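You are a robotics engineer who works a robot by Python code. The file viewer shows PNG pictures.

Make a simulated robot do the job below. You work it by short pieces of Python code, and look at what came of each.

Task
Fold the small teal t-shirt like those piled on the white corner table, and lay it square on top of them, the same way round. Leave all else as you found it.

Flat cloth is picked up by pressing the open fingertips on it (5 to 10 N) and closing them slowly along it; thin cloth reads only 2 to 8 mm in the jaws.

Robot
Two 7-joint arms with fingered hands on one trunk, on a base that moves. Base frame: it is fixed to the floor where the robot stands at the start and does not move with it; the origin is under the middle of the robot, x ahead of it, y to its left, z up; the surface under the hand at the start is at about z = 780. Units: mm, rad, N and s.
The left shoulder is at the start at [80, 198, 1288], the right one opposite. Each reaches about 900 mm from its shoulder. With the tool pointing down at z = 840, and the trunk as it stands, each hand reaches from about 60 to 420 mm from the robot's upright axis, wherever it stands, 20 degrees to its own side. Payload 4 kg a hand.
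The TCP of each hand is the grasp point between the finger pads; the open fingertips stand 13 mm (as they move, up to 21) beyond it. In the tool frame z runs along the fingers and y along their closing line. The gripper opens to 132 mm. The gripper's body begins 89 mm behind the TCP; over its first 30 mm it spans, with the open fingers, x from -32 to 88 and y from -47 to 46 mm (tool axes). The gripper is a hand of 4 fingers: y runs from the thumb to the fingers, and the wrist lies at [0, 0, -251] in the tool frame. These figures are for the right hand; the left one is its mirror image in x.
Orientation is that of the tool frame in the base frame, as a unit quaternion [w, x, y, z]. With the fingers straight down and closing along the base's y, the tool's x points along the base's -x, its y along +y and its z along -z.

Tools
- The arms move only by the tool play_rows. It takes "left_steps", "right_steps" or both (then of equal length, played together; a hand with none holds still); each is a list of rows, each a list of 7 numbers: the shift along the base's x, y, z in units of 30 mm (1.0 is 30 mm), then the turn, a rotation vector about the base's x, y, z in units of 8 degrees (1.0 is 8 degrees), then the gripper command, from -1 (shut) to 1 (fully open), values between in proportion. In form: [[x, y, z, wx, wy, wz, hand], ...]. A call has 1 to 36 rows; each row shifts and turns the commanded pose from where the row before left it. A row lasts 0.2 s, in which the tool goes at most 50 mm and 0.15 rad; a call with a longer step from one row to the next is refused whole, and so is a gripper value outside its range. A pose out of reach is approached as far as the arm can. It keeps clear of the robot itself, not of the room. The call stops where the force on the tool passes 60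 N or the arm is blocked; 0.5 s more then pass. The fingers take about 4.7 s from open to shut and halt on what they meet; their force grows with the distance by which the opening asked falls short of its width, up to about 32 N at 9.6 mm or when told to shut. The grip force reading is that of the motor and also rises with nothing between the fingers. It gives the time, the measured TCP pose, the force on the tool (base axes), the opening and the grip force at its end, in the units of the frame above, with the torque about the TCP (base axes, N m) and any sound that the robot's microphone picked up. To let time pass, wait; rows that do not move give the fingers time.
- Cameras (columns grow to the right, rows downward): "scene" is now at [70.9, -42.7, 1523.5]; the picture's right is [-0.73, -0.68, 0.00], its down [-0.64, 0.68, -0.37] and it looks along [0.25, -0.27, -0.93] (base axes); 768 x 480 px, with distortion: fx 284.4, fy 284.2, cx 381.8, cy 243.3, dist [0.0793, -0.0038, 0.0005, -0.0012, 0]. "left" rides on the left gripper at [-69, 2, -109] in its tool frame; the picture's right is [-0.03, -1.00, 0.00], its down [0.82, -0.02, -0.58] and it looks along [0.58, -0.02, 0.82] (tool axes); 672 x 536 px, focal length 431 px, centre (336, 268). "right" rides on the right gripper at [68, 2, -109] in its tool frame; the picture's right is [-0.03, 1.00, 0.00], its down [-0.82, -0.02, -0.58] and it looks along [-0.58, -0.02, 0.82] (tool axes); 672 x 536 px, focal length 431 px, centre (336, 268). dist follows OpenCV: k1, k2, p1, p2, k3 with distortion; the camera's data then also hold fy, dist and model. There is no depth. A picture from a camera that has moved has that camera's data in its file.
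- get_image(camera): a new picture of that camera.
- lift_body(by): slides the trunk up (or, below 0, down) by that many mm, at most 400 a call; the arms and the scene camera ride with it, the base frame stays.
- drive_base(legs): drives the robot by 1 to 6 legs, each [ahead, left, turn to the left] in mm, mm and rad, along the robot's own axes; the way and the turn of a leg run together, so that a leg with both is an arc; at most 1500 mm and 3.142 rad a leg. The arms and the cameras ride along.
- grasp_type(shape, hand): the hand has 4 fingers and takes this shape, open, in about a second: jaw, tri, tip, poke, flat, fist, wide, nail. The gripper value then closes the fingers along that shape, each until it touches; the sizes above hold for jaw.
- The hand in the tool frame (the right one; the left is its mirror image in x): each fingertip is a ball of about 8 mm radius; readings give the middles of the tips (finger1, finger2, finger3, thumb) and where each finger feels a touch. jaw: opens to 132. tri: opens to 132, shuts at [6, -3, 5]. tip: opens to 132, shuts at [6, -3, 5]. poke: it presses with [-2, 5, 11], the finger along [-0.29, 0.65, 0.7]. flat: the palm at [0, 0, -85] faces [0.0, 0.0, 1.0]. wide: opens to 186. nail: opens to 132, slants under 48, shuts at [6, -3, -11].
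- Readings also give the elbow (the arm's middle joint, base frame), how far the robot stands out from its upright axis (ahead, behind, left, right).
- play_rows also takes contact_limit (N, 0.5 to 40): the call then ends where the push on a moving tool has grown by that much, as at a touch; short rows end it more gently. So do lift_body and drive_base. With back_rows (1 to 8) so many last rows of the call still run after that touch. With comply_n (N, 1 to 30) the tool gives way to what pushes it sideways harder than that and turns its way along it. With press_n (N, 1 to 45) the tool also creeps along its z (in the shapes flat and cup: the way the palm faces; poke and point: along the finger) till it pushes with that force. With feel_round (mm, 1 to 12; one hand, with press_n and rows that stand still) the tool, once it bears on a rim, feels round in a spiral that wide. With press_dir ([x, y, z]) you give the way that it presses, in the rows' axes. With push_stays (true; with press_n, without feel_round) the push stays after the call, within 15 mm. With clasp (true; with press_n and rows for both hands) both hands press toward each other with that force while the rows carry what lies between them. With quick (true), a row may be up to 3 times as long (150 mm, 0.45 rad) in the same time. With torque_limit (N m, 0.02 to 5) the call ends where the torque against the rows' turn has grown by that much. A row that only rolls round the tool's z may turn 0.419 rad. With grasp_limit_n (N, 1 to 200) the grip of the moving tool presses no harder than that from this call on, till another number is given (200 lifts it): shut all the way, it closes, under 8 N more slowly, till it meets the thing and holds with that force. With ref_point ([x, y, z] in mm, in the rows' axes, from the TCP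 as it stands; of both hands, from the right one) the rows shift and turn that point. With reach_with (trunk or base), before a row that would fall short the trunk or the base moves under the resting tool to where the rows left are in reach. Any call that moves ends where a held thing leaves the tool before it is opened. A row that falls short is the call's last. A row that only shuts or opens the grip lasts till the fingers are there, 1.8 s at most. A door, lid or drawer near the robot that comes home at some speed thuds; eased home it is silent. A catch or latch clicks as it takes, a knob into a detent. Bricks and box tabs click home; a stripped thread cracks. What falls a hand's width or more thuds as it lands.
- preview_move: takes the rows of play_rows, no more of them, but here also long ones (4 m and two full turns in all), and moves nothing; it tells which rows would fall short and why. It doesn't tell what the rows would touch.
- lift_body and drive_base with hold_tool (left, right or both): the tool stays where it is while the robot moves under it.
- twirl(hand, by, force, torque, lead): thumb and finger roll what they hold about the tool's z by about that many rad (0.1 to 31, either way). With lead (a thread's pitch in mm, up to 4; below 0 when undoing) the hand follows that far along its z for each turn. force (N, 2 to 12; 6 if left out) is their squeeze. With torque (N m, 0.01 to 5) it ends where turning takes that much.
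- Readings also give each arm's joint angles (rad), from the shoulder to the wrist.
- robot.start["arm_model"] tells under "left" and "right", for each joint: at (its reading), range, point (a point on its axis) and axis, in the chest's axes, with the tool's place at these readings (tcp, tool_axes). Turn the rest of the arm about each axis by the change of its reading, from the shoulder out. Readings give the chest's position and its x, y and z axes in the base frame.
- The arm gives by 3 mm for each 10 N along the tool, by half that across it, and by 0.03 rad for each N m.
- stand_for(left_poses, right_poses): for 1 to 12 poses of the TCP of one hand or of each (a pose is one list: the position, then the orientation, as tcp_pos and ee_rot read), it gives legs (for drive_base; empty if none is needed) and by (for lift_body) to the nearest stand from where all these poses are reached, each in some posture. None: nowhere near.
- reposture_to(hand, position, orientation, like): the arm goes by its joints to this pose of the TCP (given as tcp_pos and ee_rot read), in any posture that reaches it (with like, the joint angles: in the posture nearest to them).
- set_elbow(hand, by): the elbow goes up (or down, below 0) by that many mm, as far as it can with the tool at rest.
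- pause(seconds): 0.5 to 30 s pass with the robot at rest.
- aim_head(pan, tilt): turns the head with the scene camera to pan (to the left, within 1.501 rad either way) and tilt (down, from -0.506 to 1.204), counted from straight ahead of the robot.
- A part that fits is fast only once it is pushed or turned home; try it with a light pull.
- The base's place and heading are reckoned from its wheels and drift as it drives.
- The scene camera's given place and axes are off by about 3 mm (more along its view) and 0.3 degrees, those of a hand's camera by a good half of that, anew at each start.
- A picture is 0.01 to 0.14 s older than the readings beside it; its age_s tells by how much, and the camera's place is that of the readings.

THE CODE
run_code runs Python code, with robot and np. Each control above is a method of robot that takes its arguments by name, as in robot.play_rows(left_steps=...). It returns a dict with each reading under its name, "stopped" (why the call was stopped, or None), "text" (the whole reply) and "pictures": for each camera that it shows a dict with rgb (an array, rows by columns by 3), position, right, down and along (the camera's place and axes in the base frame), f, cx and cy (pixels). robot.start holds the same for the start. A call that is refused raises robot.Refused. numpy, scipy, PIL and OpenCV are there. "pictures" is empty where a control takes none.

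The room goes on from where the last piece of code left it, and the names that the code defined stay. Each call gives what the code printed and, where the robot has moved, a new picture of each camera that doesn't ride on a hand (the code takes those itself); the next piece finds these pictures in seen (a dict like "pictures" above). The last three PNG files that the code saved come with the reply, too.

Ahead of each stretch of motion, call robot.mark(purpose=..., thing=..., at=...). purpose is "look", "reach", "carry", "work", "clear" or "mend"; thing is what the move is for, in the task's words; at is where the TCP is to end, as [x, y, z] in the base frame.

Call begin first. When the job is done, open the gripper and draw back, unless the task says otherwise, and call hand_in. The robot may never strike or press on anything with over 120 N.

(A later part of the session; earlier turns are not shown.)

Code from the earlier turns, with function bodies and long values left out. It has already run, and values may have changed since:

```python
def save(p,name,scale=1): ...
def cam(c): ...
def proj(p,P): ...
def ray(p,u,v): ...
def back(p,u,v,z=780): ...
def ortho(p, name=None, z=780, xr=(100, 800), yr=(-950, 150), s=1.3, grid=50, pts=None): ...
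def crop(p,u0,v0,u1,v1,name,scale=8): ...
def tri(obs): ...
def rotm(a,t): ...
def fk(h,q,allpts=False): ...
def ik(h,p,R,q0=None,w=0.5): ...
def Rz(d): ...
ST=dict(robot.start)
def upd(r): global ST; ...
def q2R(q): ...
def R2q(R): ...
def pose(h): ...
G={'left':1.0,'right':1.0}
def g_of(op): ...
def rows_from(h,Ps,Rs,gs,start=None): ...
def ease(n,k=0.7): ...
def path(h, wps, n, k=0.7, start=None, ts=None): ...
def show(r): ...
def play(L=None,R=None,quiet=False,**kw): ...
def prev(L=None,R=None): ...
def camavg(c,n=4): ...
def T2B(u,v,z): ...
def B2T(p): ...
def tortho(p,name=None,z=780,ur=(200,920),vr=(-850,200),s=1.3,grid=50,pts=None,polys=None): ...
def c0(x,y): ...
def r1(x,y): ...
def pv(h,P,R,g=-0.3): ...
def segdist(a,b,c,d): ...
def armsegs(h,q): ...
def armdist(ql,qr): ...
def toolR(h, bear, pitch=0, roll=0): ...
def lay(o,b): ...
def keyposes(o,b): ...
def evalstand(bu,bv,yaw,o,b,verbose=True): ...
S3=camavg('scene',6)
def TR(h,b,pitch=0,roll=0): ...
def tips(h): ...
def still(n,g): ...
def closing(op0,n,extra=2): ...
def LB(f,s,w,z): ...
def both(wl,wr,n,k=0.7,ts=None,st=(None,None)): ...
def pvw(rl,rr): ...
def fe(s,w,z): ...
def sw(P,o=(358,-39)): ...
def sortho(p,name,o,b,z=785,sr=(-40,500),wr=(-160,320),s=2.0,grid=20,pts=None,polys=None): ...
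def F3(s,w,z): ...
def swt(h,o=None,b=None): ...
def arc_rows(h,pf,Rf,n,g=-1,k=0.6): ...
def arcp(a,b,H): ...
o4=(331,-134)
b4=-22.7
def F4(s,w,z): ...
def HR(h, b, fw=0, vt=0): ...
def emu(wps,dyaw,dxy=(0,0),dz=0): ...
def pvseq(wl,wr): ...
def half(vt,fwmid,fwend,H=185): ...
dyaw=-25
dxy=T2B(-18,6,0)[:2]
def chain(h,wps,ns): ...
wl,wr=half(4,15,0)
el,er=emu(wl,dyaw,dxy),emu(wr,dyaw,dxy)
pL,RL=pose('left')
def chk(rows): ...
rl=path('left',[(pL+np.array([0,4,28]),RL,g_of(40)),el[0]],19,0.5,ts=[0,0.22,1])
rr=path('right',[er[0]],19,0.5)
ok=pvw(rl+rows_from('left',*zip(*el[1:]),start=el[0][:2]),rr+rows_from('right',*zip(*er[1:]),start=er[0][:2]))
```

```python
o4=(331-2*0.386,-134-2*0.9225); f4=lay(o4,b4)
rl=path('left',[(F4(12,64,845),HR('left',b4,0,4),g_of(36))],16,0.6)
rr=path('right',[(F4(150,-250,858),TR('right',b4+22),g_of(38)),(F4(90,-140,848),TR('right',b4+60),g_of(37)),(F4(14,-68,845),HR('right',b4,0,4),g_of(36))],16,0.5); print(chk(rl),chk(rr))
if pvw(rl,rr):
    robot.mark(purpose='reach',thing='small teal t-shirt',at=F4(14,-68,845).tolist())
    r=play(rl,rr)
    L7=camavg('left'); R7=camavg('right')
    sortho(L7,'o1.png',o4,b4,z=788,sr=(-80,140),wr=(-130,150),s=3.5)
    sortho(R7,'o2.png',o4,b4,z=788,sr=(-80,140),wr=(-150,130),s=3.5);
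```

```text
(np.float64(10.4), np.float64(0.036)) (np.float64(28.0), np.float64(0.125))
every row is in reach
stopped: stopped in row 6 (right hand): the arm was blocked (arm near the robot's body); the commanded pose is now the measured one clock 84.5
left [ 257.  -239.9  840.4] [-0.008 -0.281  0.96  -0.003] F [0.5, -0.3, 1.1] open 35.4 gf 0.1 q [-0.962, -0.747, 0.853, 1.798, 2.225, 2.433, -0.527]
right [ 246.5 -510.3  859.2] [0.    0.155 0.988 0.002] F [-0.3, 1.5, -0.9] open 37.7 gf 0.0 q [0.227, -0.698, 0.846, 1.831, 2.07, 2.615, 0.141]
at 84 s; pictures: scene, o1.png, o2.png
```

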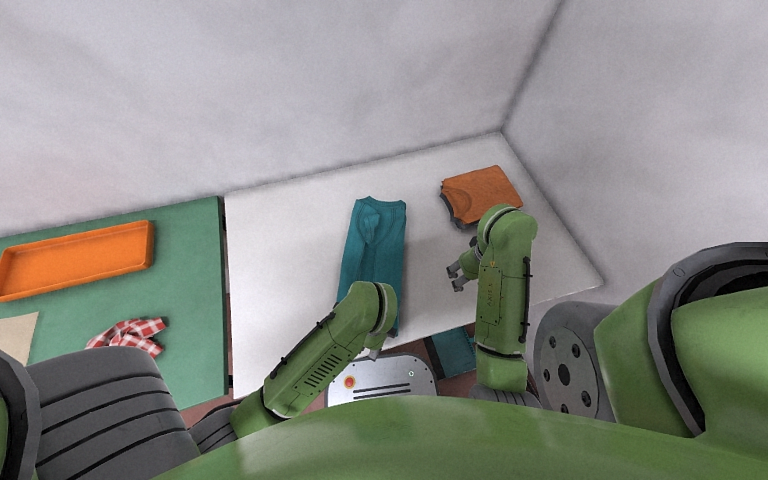

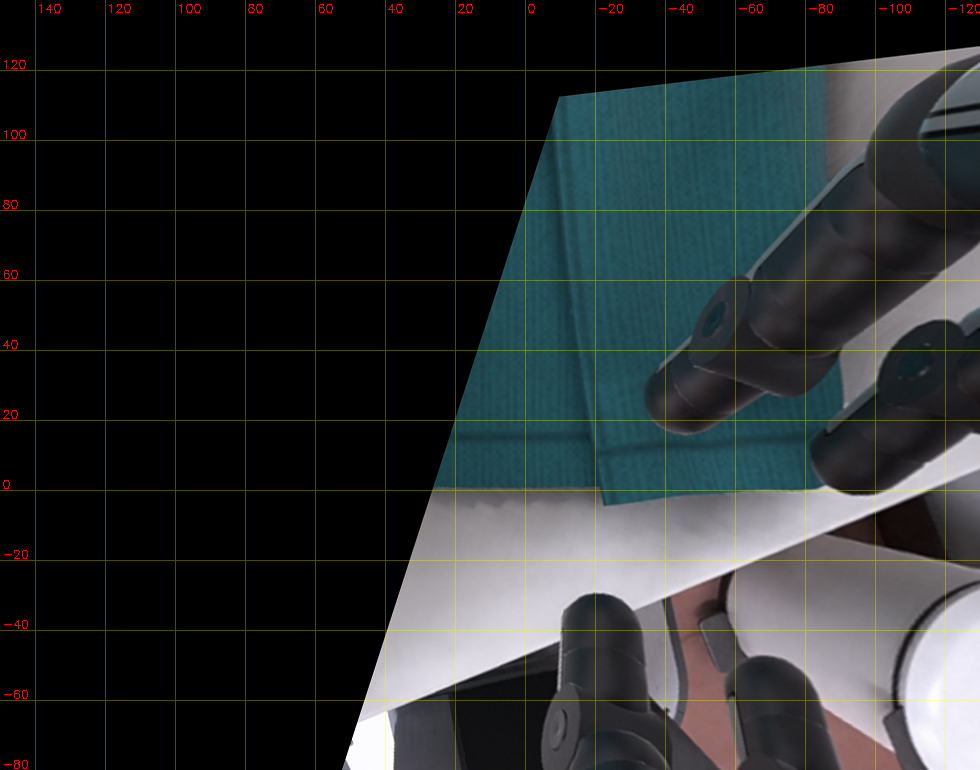

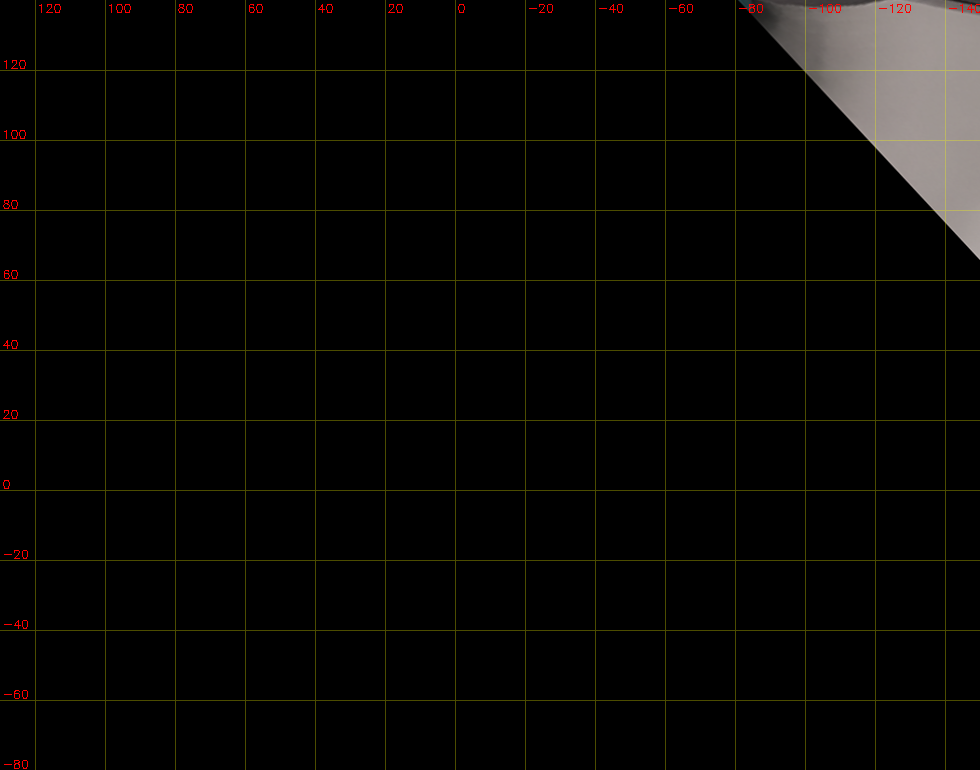

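```python
rl=path('left',[(F4(12,64,845),HR('left',b4,0,4),g_of(36))],16,0.6)
rr=path('right',[(np.array([322,-478,858.]),TR('right',b4+38),g_of(38)),(np.array([335,-350,850.]),TR('right',b4+65),g_of(37)),(F4(14,-68,845),HR('right',b4,0,4),g_of(36))],16,0.5); print(chk(rl),chk(rr))
if pvw(rl,rr):
    robot.mark(purpose='reach',thing='small teal t-shirt',at=F4(14,-68,845).tolist())
    r=play(rl,rr)
    L7=camavg('left'); R7=camavg('right')
    sortho(L7,'o1.png',o4,b4,z=788,sr=(-80,140),wr=(-130,150),s=3.5)
    sortho(R7,'o2.png',o4,b4,z=788,sr=(-80,140),wr=(-150,130),s=3.5);
```

```text
(np.float64(8.3), np.float64(0.029)) (np.float64(31.5), np.float64(0.098))
every row is in reach
stopped: None clock 88.9
left [ 331.4 -175.1  845.4] [-0.032 -0.439  0.898 -0.016] F [-1.6, 0.2, 0.6] open 35.4 gf 0.1 q [-0.482, -0.867, 0.824, 1.934, 2.313, 2.386, -0.618]
right [ 252.5 -280.5  845.4] [ 0.034 -0.437  0.899  0.014] F [1.7, -0.3, 1.3] open 36.4 gf 0.1 q [-0.763, -0.778, 0.675, 2.035, 2.285, 2.381, 0.105]
at 89 s; pictures: scene, o1.png, o2.png
```

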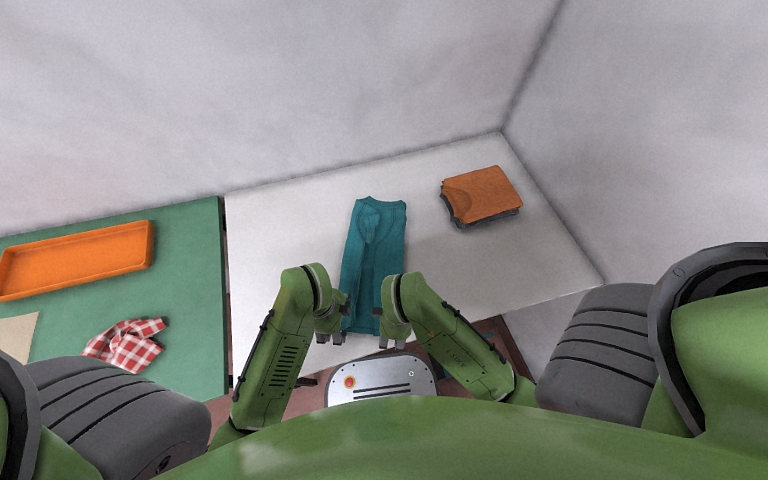

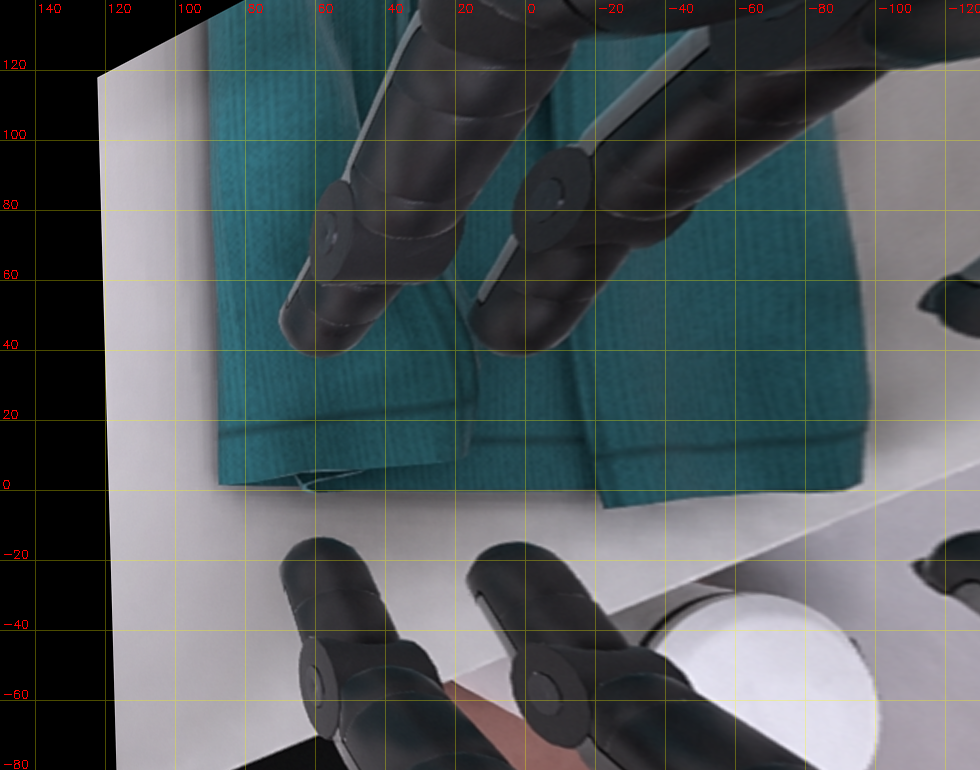

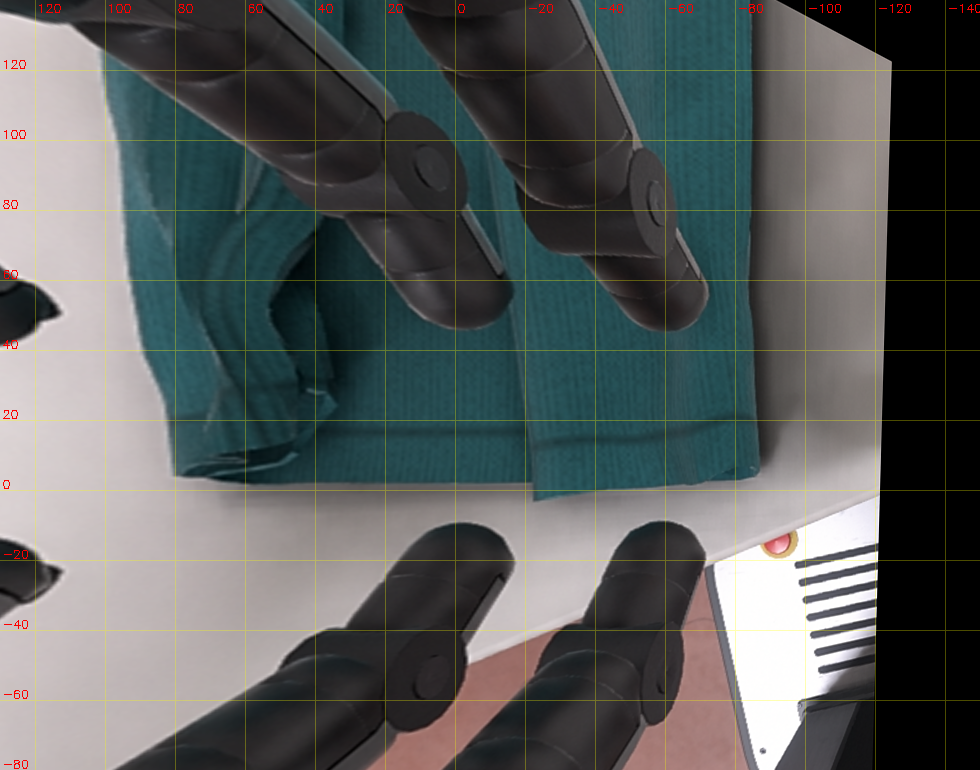

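```python
gL=(F4(27,58,804),HR('left',b4,0,3),g_of(35)); gR=(F4(28,-57,804),HR('right',b4,0,3),g_of(35))
rl,rr=both([gL],[gR],6,k=0.6)
wl,wr=half(4,15,0,H=140)
if pvw(rl,rr):
    robot.mark(purpose='reach',thing='small teal t-shirt',at=F4(28,-57,798).tolist())
    r=play(rl,rr,quiet=True)
    if r['stopped'] is None:
        r=play(still(9,g_of(35)),still(9,g_of(35)),press_n=8)
        print(swt('left',o4,b4),swt('right',o4,b4))
L4=cam('left'); save(L4,'l.png',1.3)
R4=cam('right'); save(R4,'r.png',1.3)
```

```text
every row is in reach
stopped: None clock 92.8
left [ 339.7 -189.6  797. ] [-0.024 -0.439  0.898 -0.013] F [-1.2, 1.6, 6.8] open 35.4 gf 0.1 q [-0.51, -0.735, 0.679, 1.843, 2.412, 2.206, -0.482]
right [ 269.6 -280.2  798.1] [ 0.024 -0.437  0.899  0.011] F [-0.3, 0.5, 7.9] open 34.3 gf 0.0 q [-0.747, -0.658, 0.553, 1.923, 2.382, 2.222, 0.188]
[[5.000e-01 7.570e+01 7.899e+02]
 [2.800e+00 3.970e+01 7.934e+02]
 [5.320e+01 3.950e+01 7.925e+02]
 [5.190e+01 7.490e+01 7.914e+02]] [[ 7.000e-01 -7.410e+01  7.914e+02]
 [ 2.300e+00 -3.910e+01  7.944e+02]
 [ 5.310e+01 -3.930e+01  7.943e+02]
 [ 5.250e+01 -7.550e+01  7.902e+02]]
at 93 s; pictures: scene, l.png, r.png
```

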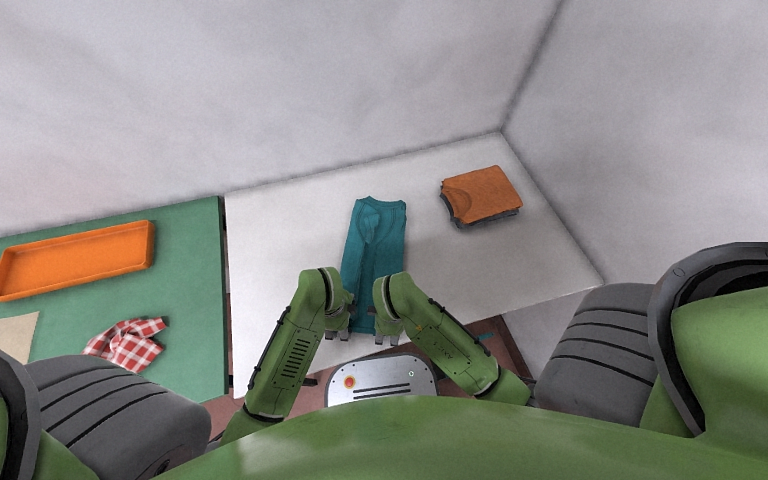

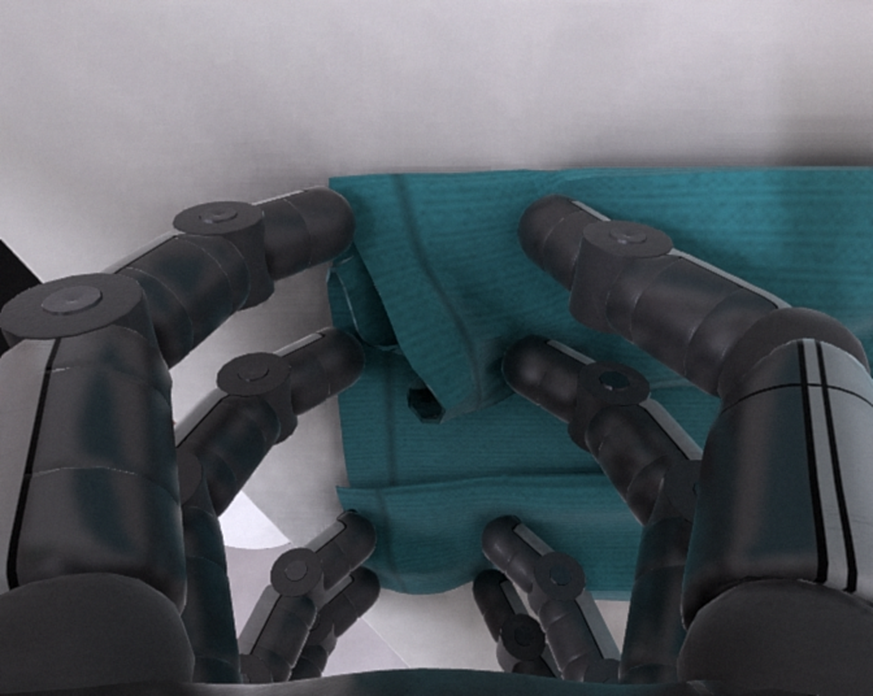

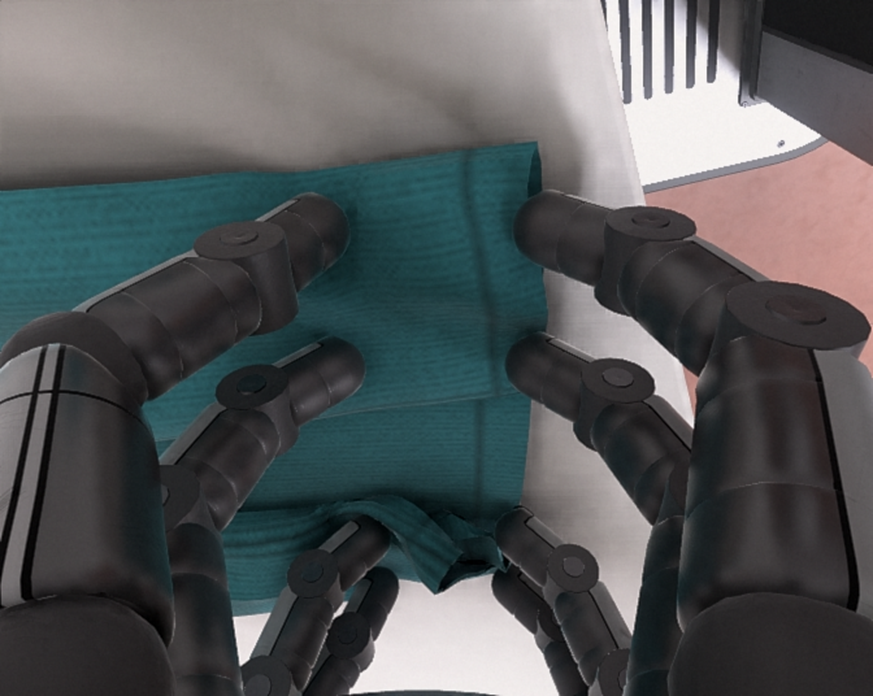

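```python
robot.mark(purpose='work',thing='small teal t-shirt',at=F4(28,-57,798).tolist())
r=play(closing(35,8),closing(35,8),press_n=8); print(r['left_fingertips'],r['right_fingertips'])
L4=cam('left'); save(L4,'l.png',1.3)
R4=cam('right'); save(R4,'r.png',1.3)
S=camavg('scene',8); sortho(S,'o0.png',o4,b4,z=788,wr=(-300,200));
```

```text
stopped: None clock 97.5
left [ 339.6 -190.2  794.5] [-0.022 -0.439  0.898 -0.013] F [0.7, 0.0, 8.1] open 11.6 gf 32.1 q [-0.515, -0.731, 0.67, 1.84, 2.416, 2.196, -0.471]
right [ 269.8 -279.8  794.8] [ 0.024 -0.437  0.899  0.013] F [-1.1, -2.2, 9.2] open 10.5 gf 32.0 q [-0.747, -0.651, 0.545, 1.92, 2.393, 2.208, 0.197]
[[-17.8, 7.2, 0.7], [18.2, 9.4, 2.4], [18.3, -6.7, 1.8], [-18.3, -7.9, 2.4]] [[18.1, 8.0, 2.8], [-18.5, 8.7, 3.1], [-17.9, -7.2, 2.8], [18.1, -7.7, 3.6]]
at 97 s; pictures: scene, l.png, r.png, o0.png
```

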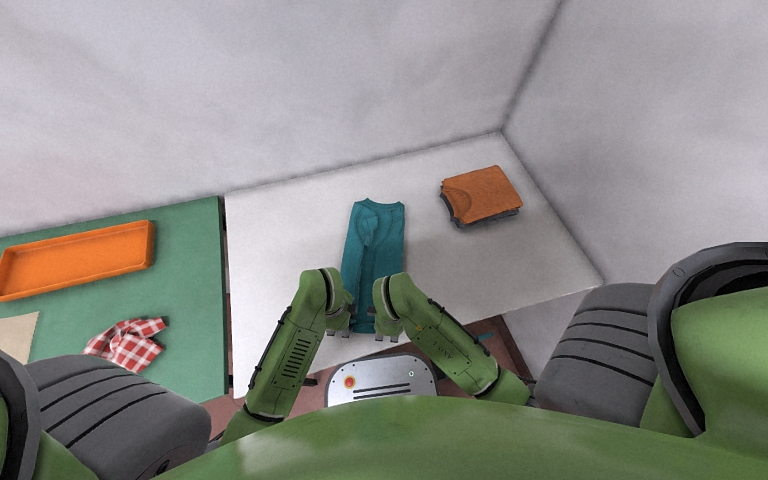

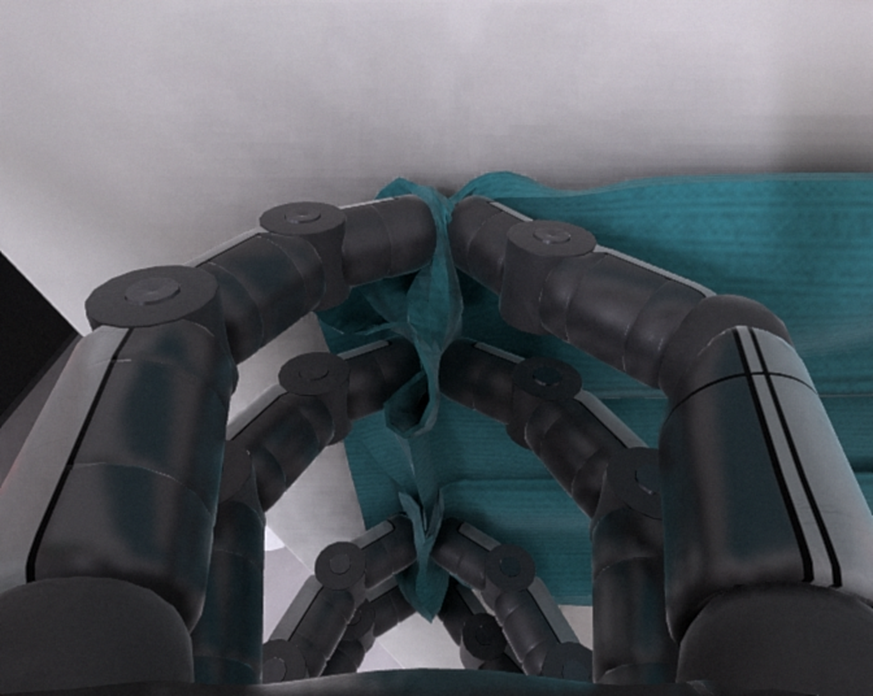

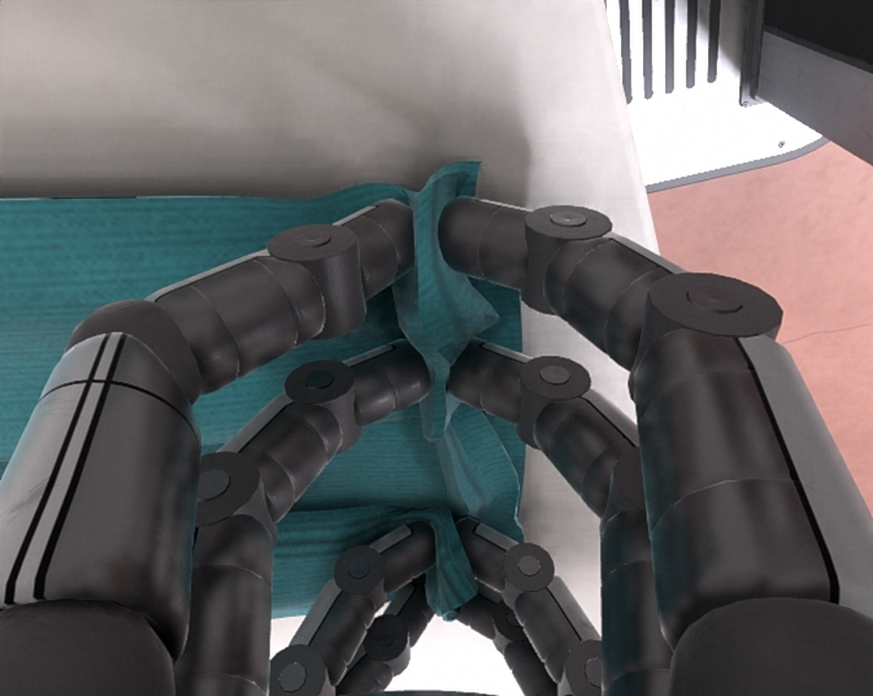

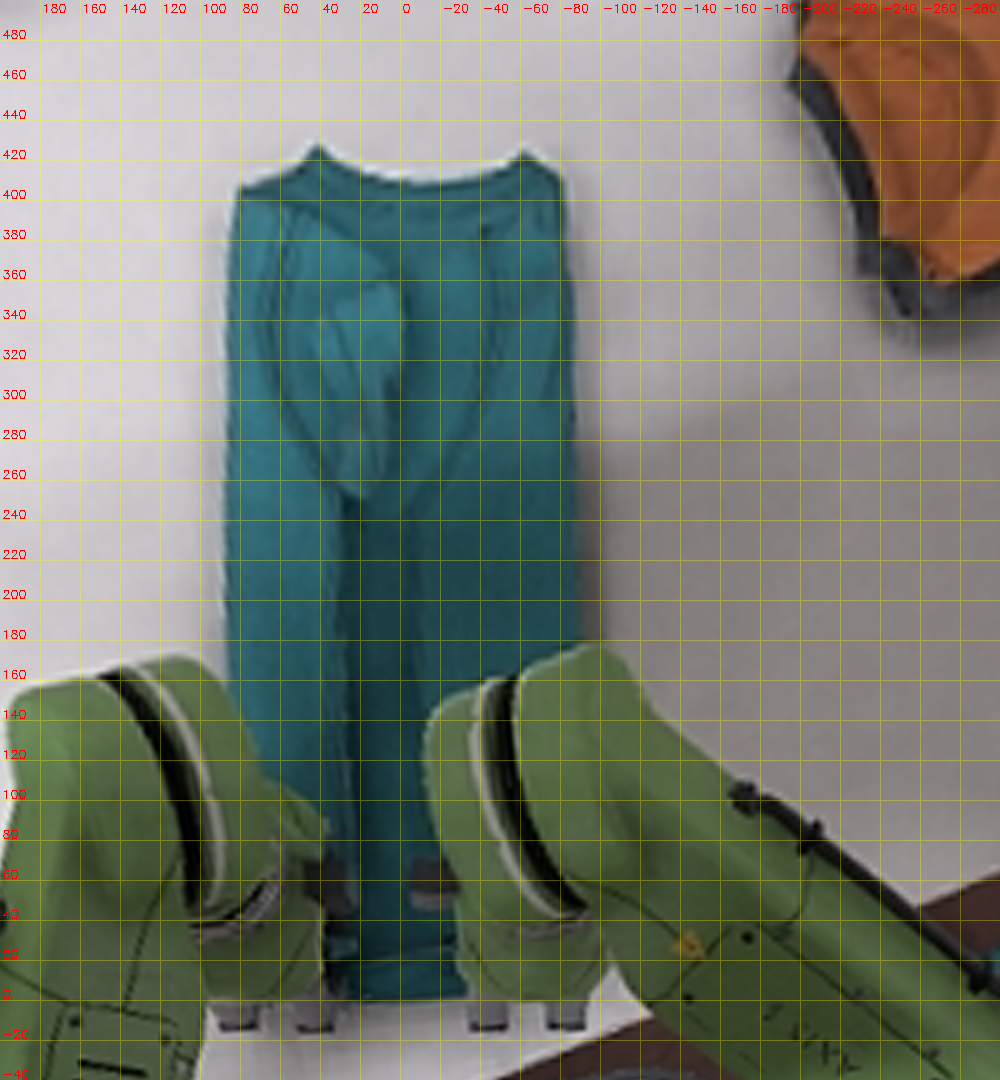

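```python
send=346; Hh=138
def hp(h,x):
    c=0.5-0.5*np.cos(np.pi*x); c=0.7*c+0.3*x
    w=(58+2*c) if h=='left' else (-57+1*c)
    return F4(28+(send-28)*c,w,795+(826-795)*c+Hh*np.sin(np.pi*x))
def hR(h,x): return HR(h,b4,np.interp(x,[0,.3,.55,1],[0,12,10,-8]),3)
def seg(h,x0,x1,n,k):
    xs=x0+(x1-x0)*ease(n,k); return rows_from(h,[hp(h,x) for x in xs],[hR(h,x) for x in xs],[-1]*n)
if pvw(seg('left',0,1,26,0.4),seg('right',0,1,26,0.4)):
    robot.mark(purpose='work',thing='small teal t-shirt',at=hp('right',1).tolist())
    r=play(seg('left',0,0.25,9,0.5),seg('right',0,0.25,9,0.5))
    L4=cam('left'); save(L4,'l.png',1.3)
    R4=cam('right'); save(R4,'r.png',1.3)
    S=camavg('scene',8); crop(S,280,170,480,370,'c0.png',5)
```

```text
every row is in reach
stopped: None clock 99.7
left [ 384.9 -222.9  895.4] [ 0.014 -0.433  0.897 -0.088] F [-1.8, -0.6, -1.1] open 11.6 gf 32.0 q [-0.489, -0.763, 0.923, 1.901, 2.231, 2.41, -0.658]
right [ 313.7 -314.9  895.2] [ 0.059 -0.441  0.893 -0.066] F [-0.8, 0.7, -2.4] open 10.5 gf 32.1 q [-0.703, -0.747, 0.88, 1.943, 2.042, 2.501, -0.117]
at 100 s; pictures: scene, l.png, r.png, c0.png
```

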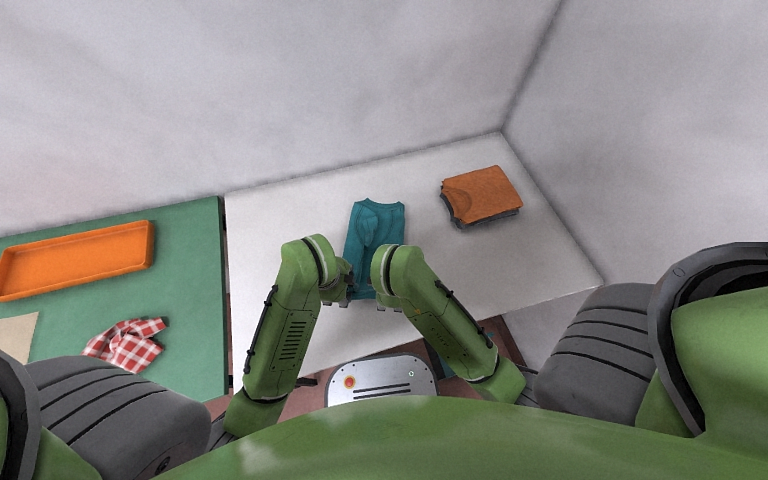

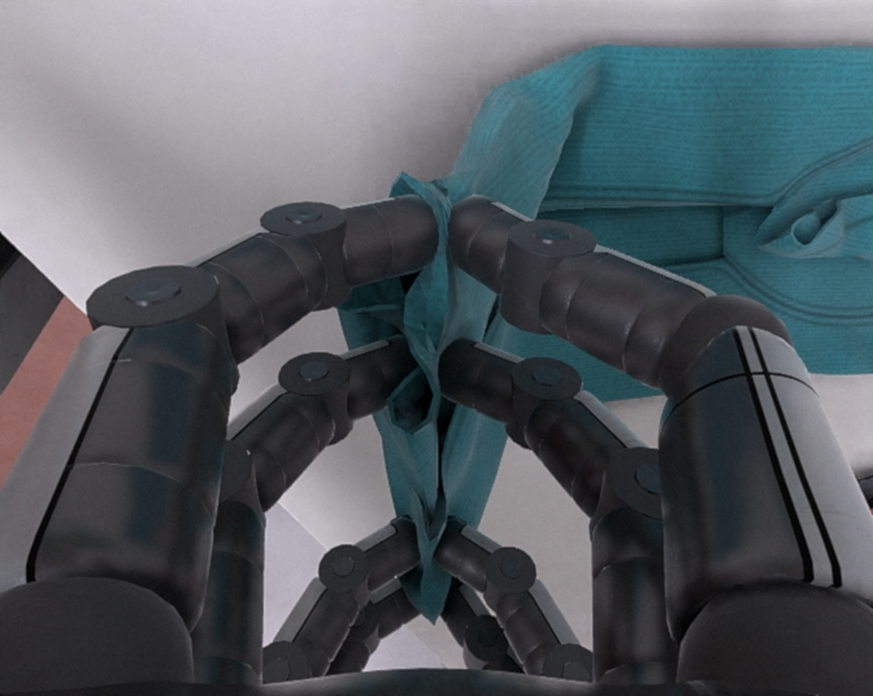

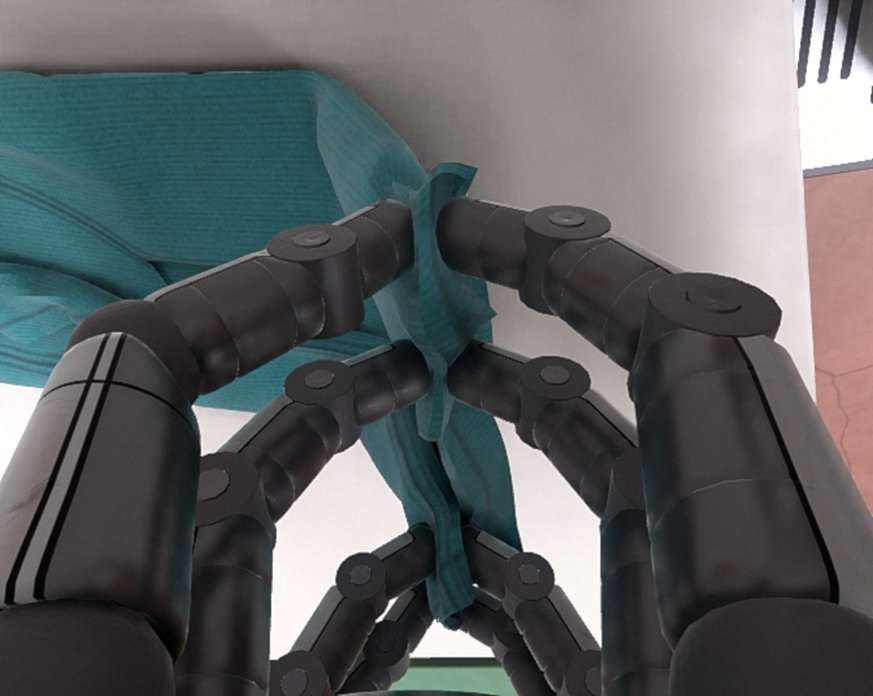

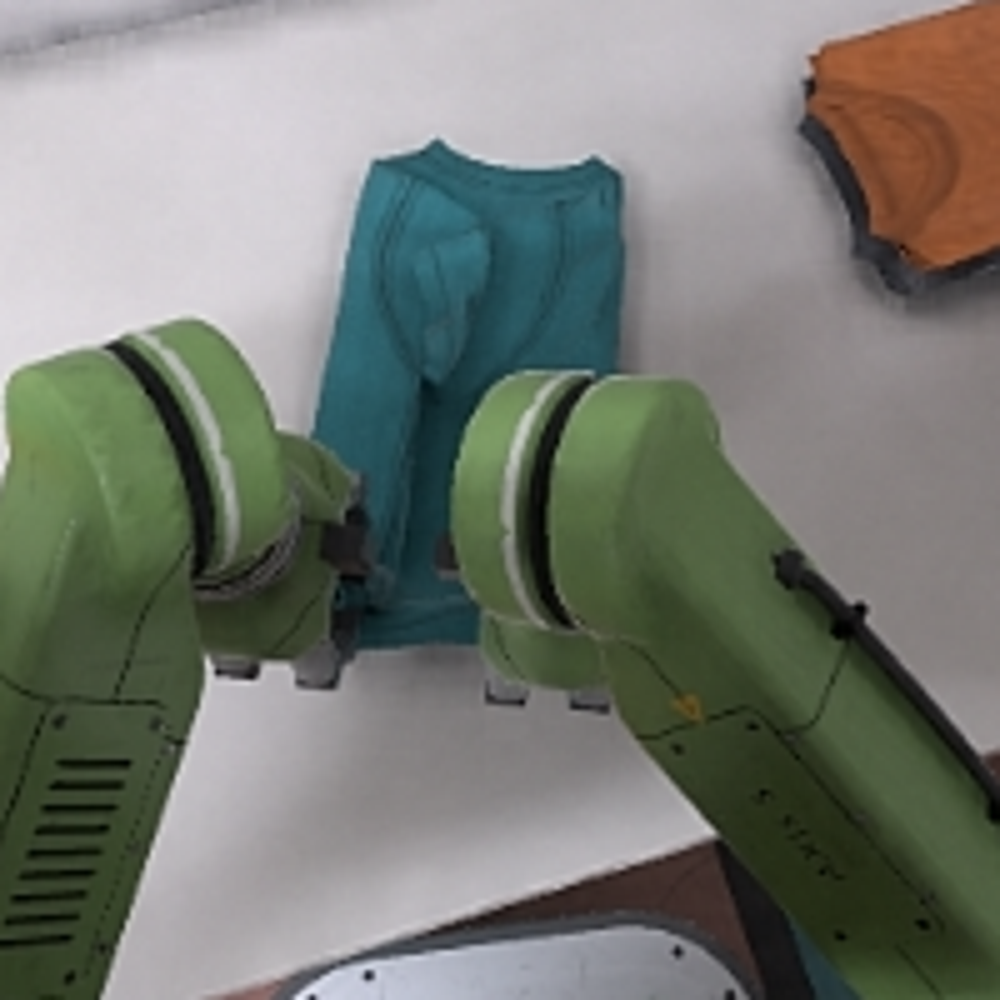

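```python
rl,rr=seg('left',0.25,1,20,0.5),seg('right',0.25,1,20,0.5); print(chk(rl))
if pvw(rl,rr):
    r=play(rl,rr)
    L4=cam('left'); save(L4,'l.png',1.3)
    R4=cam('right'); save(R4,'r.png',1.3)
    S=camavg('scene',8); sortho(S,'o0.png',o4,b4,z=792,wr=(-200,200),sr=(120,520),s=2.5);
```

```text
(np.float64(21.0), np.float64(0.034))
every row is in reach
stopped: None clock 105.0
left [ 593.1 -384.1  825.9] [-0.053 -0.439  0.896  0.049] F [-1.2, -1.5, 1.0] open 11.6 gf 31.9 q [-0.33, 0.642, 0.316, 0.613, 2.494, 2.094, -0.599]
right [ 521.6 -475.9  825.1] [-0.004 -0.434  0.898  0.073] F [0.5, 0.7, 2.1] open 10.5 gf 32.1 q [-0.143, 0.286, 0.597, 0.81, 2.433, 2.255, -0.421]
at 106 s; pictures: scene, l.png, r.png, o0.png
```

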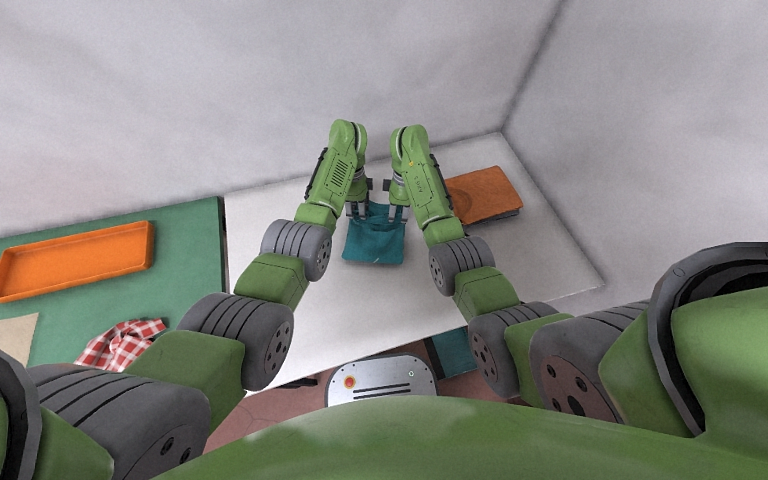

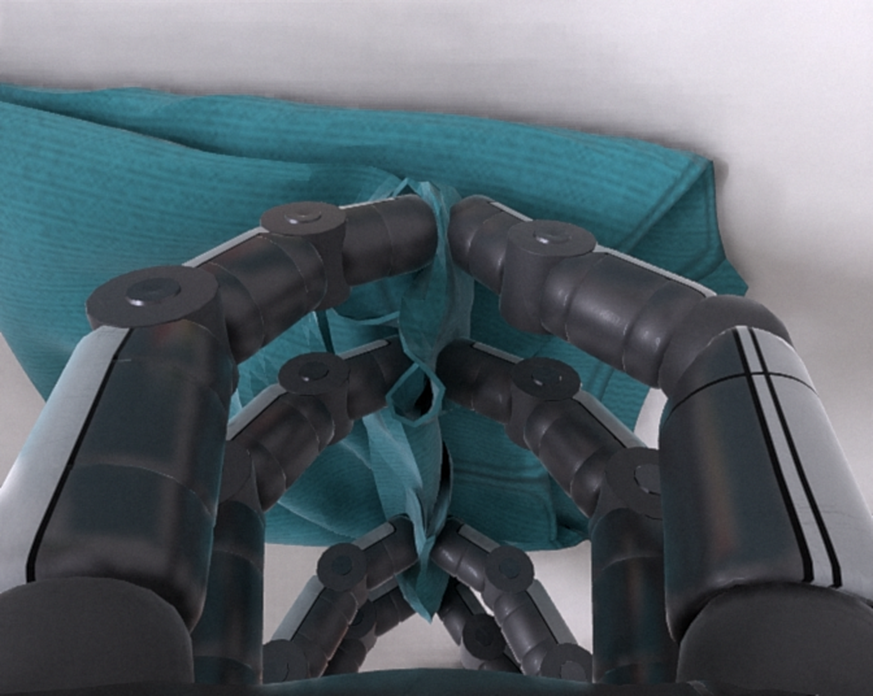

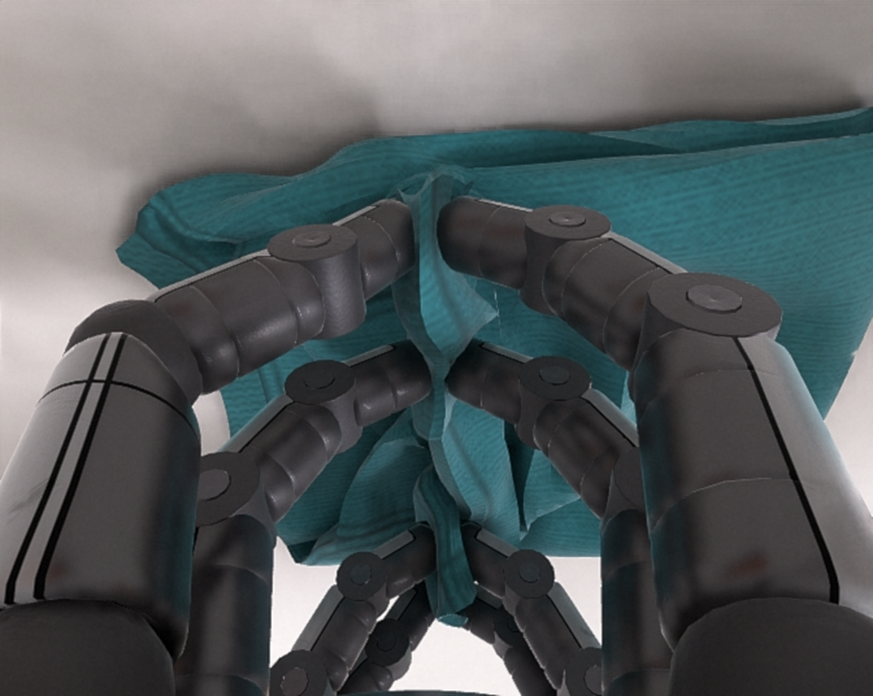

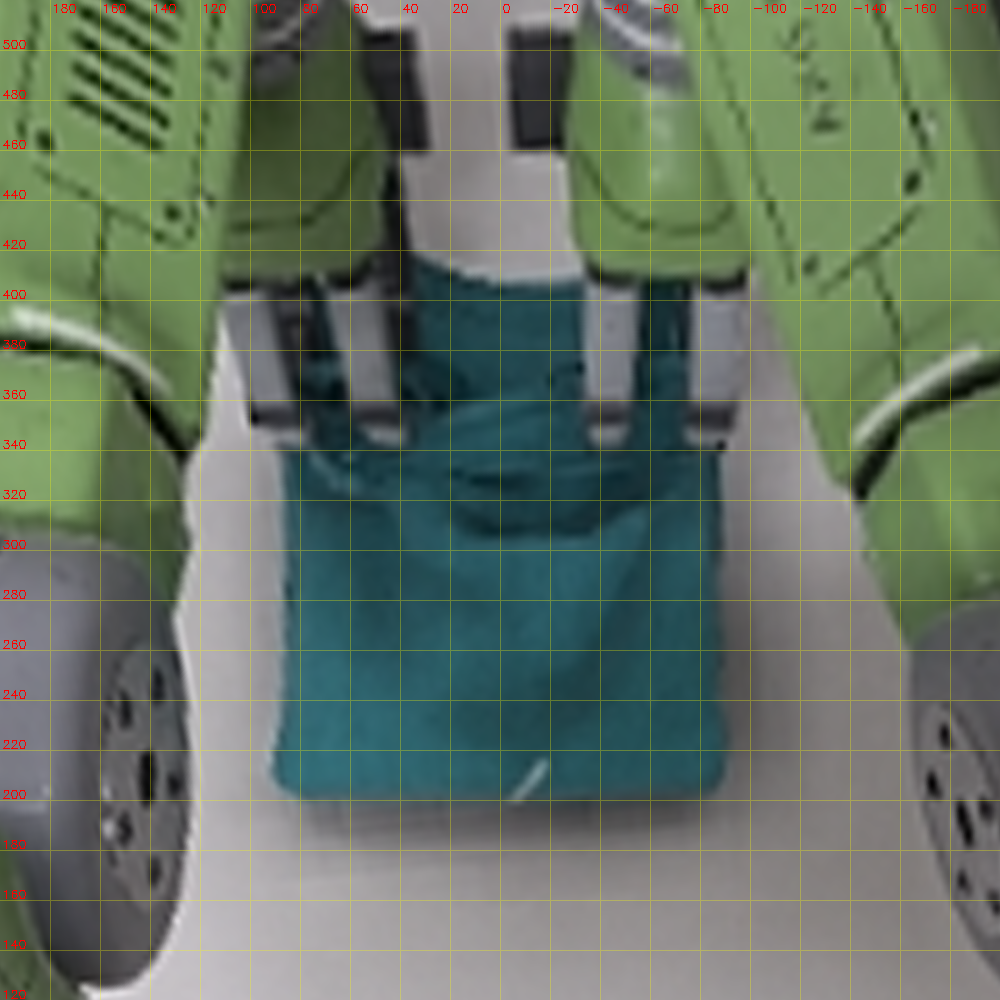

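```python
wl=[(F4(350,60,821),HR('left',b4,-7,3),g_of(12)),(F4(368,60,820),HR('left',b4,-4,3),g_of(38)),(F4(412,60,820),HR('left',b4,2,3),g_of(40))]
wr=[(F4(350,-56,821),HR('right',b4,-7,3),g_of(12)),(F4(368,-56,820),HR('right',b4,-4,3),g_of(38)),(F4(412,-56,820),HR('right',b4,2,3),g_of(40))]
rl,rr=both(wl,wr,15,k=0.15,ts=[0,0.18,0.55,1])
if pvw(rl,rr):
    robot.mark(purpose='clear',thing='small teal t-shirt',at=wr[-1][0].tolist())
    r=play(rl,rr)
    L4=cam('left'); save(L4,'l.png',1.3)
    R4=cam('right'); save(R4,'r.png',1.3)
    S=camavg('scene',8); sortho(S,'o0.png',o4,b4,z=795,wr=(-200,200),sr=(120,520),s=2.5);
```

```text
every row is in reach
stopped: None clock 109.9
left [ 643.8 -425.   820.1] [-0.016 -0.438  0.899 -0.024] F [-0.3, 0.3, -0.4] open 39.8 gf 0.1 q [-0.328, 0.883, 0.079, 0.506, 2.663, 1.717, -0.426]
right [ 572.2 -516.1  820.1] [ 0.029 -0.441  0.897 -0.003] F [0.6, 0.2, -1.0] open 37.4 gf 0.1 q [-0.129, 0.428, 0.449, 0.785, 2.529, 1.97, -0.298]
at 110 s; pictures: scene, l.png, r.png, o0.png
```

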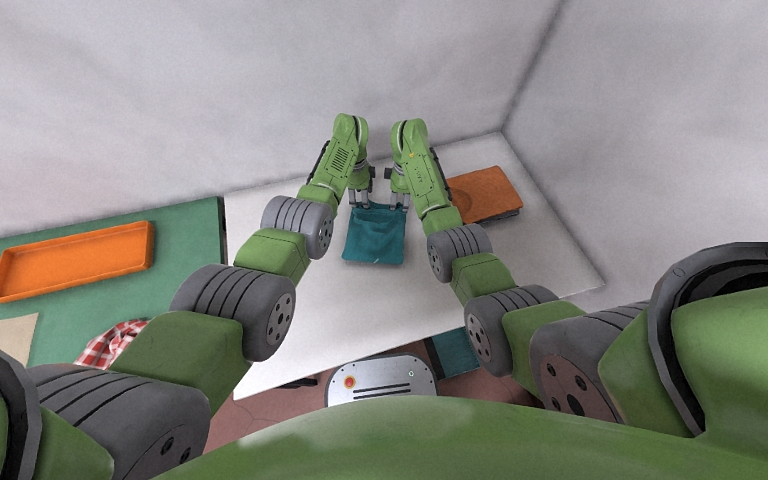

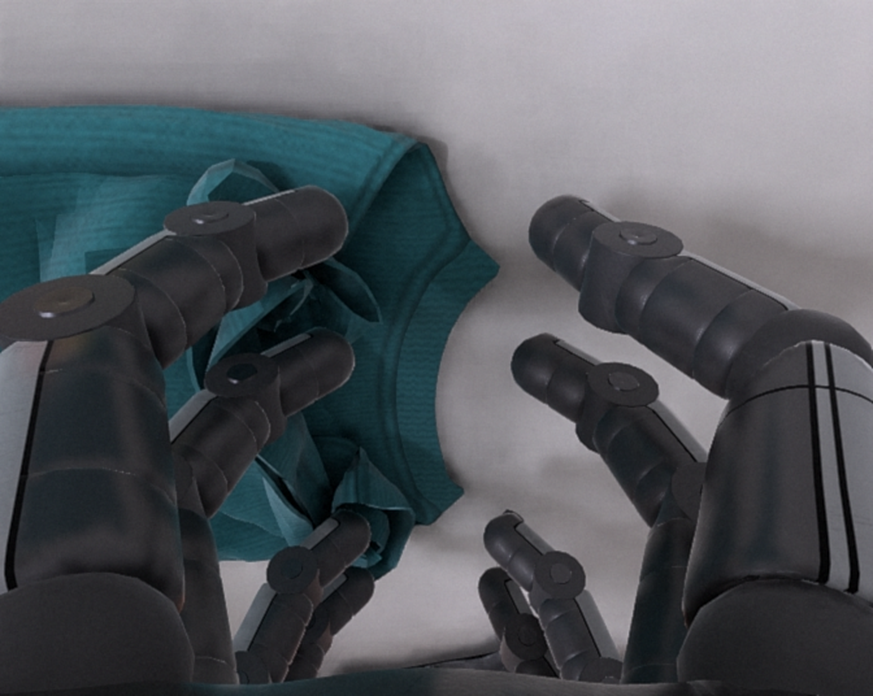

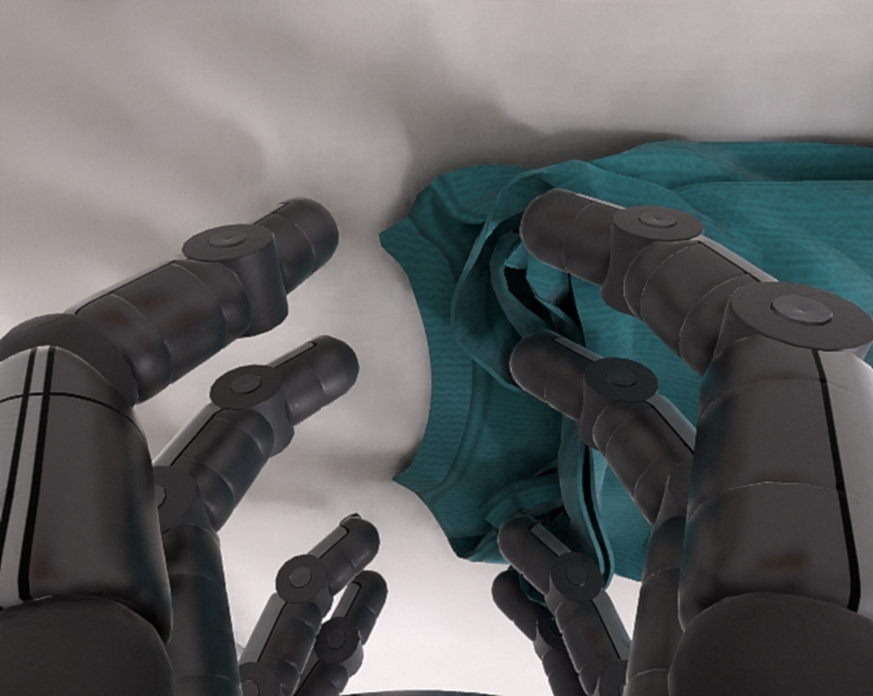

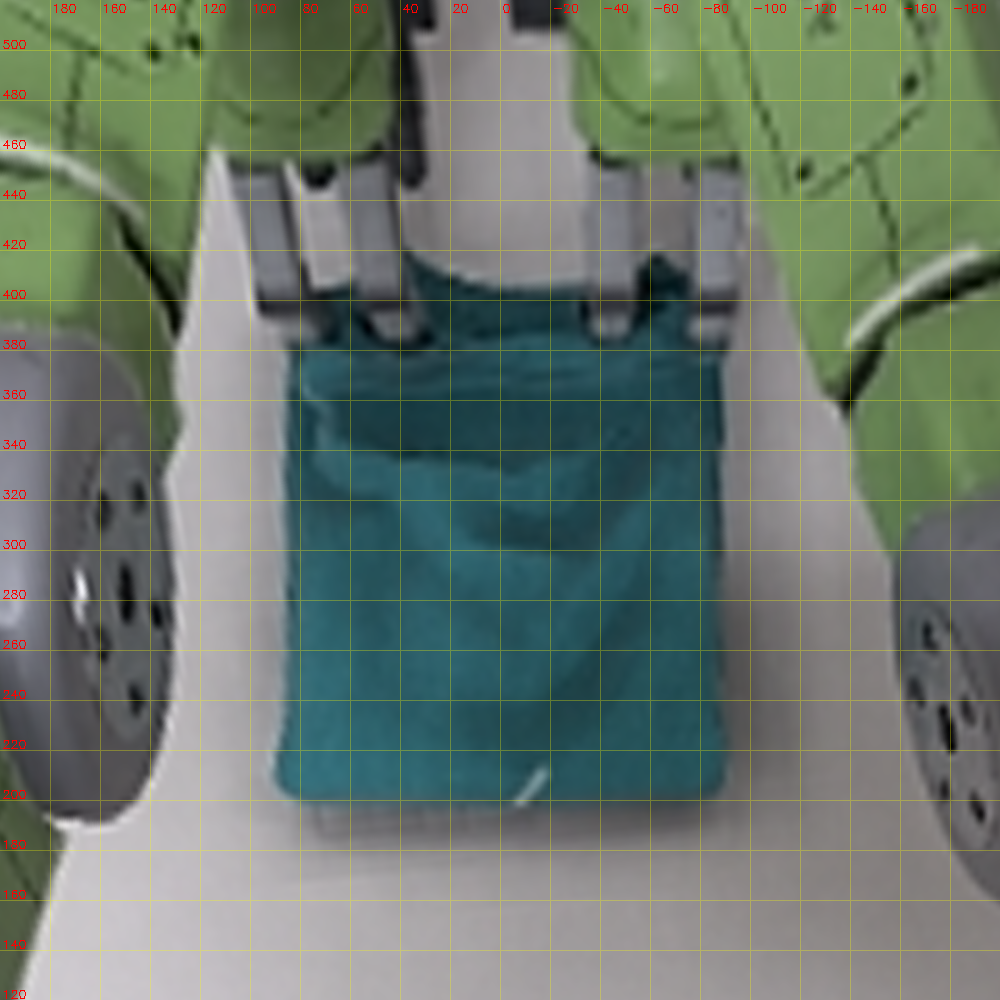

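```python
wl=[(F4(432,60,818),HR('left',b4,6,3),g_of(40)),(F4(452,60,820),HR('left',b4,11,3),g_of(40)),(F4(462,70,880),HR('left',b4,14,3),g_of(40))]
wr=[(F4(432,-56,818),HR('right',b4,5,3),g_of(40)),(F4(452,-56,820),HR('right',b4,8,3),g_of(40)),(F4(462,-60,880),HR('right',b4,10,3),g_of(40))]
rl,rr=both(wl,wr,11,k=0.3,ts=[0,0.27,0.55,1])
if pvw(rl,rr):
    robot.mark(purpose='clear',thing='small teal t-shirt',at=wr[-1][0].tolist())
    r=play(rl,rr)
    L4=cam('left'); save(L4,'l.png',1.3)
    R4=cam('right'); save(R4,'r.png',1.3)
    S8=camavg('scene',8); sortho(S8,'o0.png',o4,b4,z=797,wr=(-200,200),sr=(120,520),s=2.5);
```

```text
every row is in reach
stopped: None clock 112.7
left [ 689.4 -447.2  879.7] [ 0.028 -0.432  0.894 -0.119] F [0.9, -0.7, 1.6] open 39.8 gf 0.2 q [-0.309, 0.775, 0.199, 0.7, 2.649, 1.717, -0.447]
right [ 609.7 -549.7  880. ] [ 0.06  -0.438  0.895 -0.065] F [0.1, -0.3, 0.4] open 37.4 gf 0.0 q [-0.113, 0.476, 0.492, 0.817, 2.492, 1.96, -0.307]
at 113 s; pictures: scene, l.png, r.png, o0.png
```

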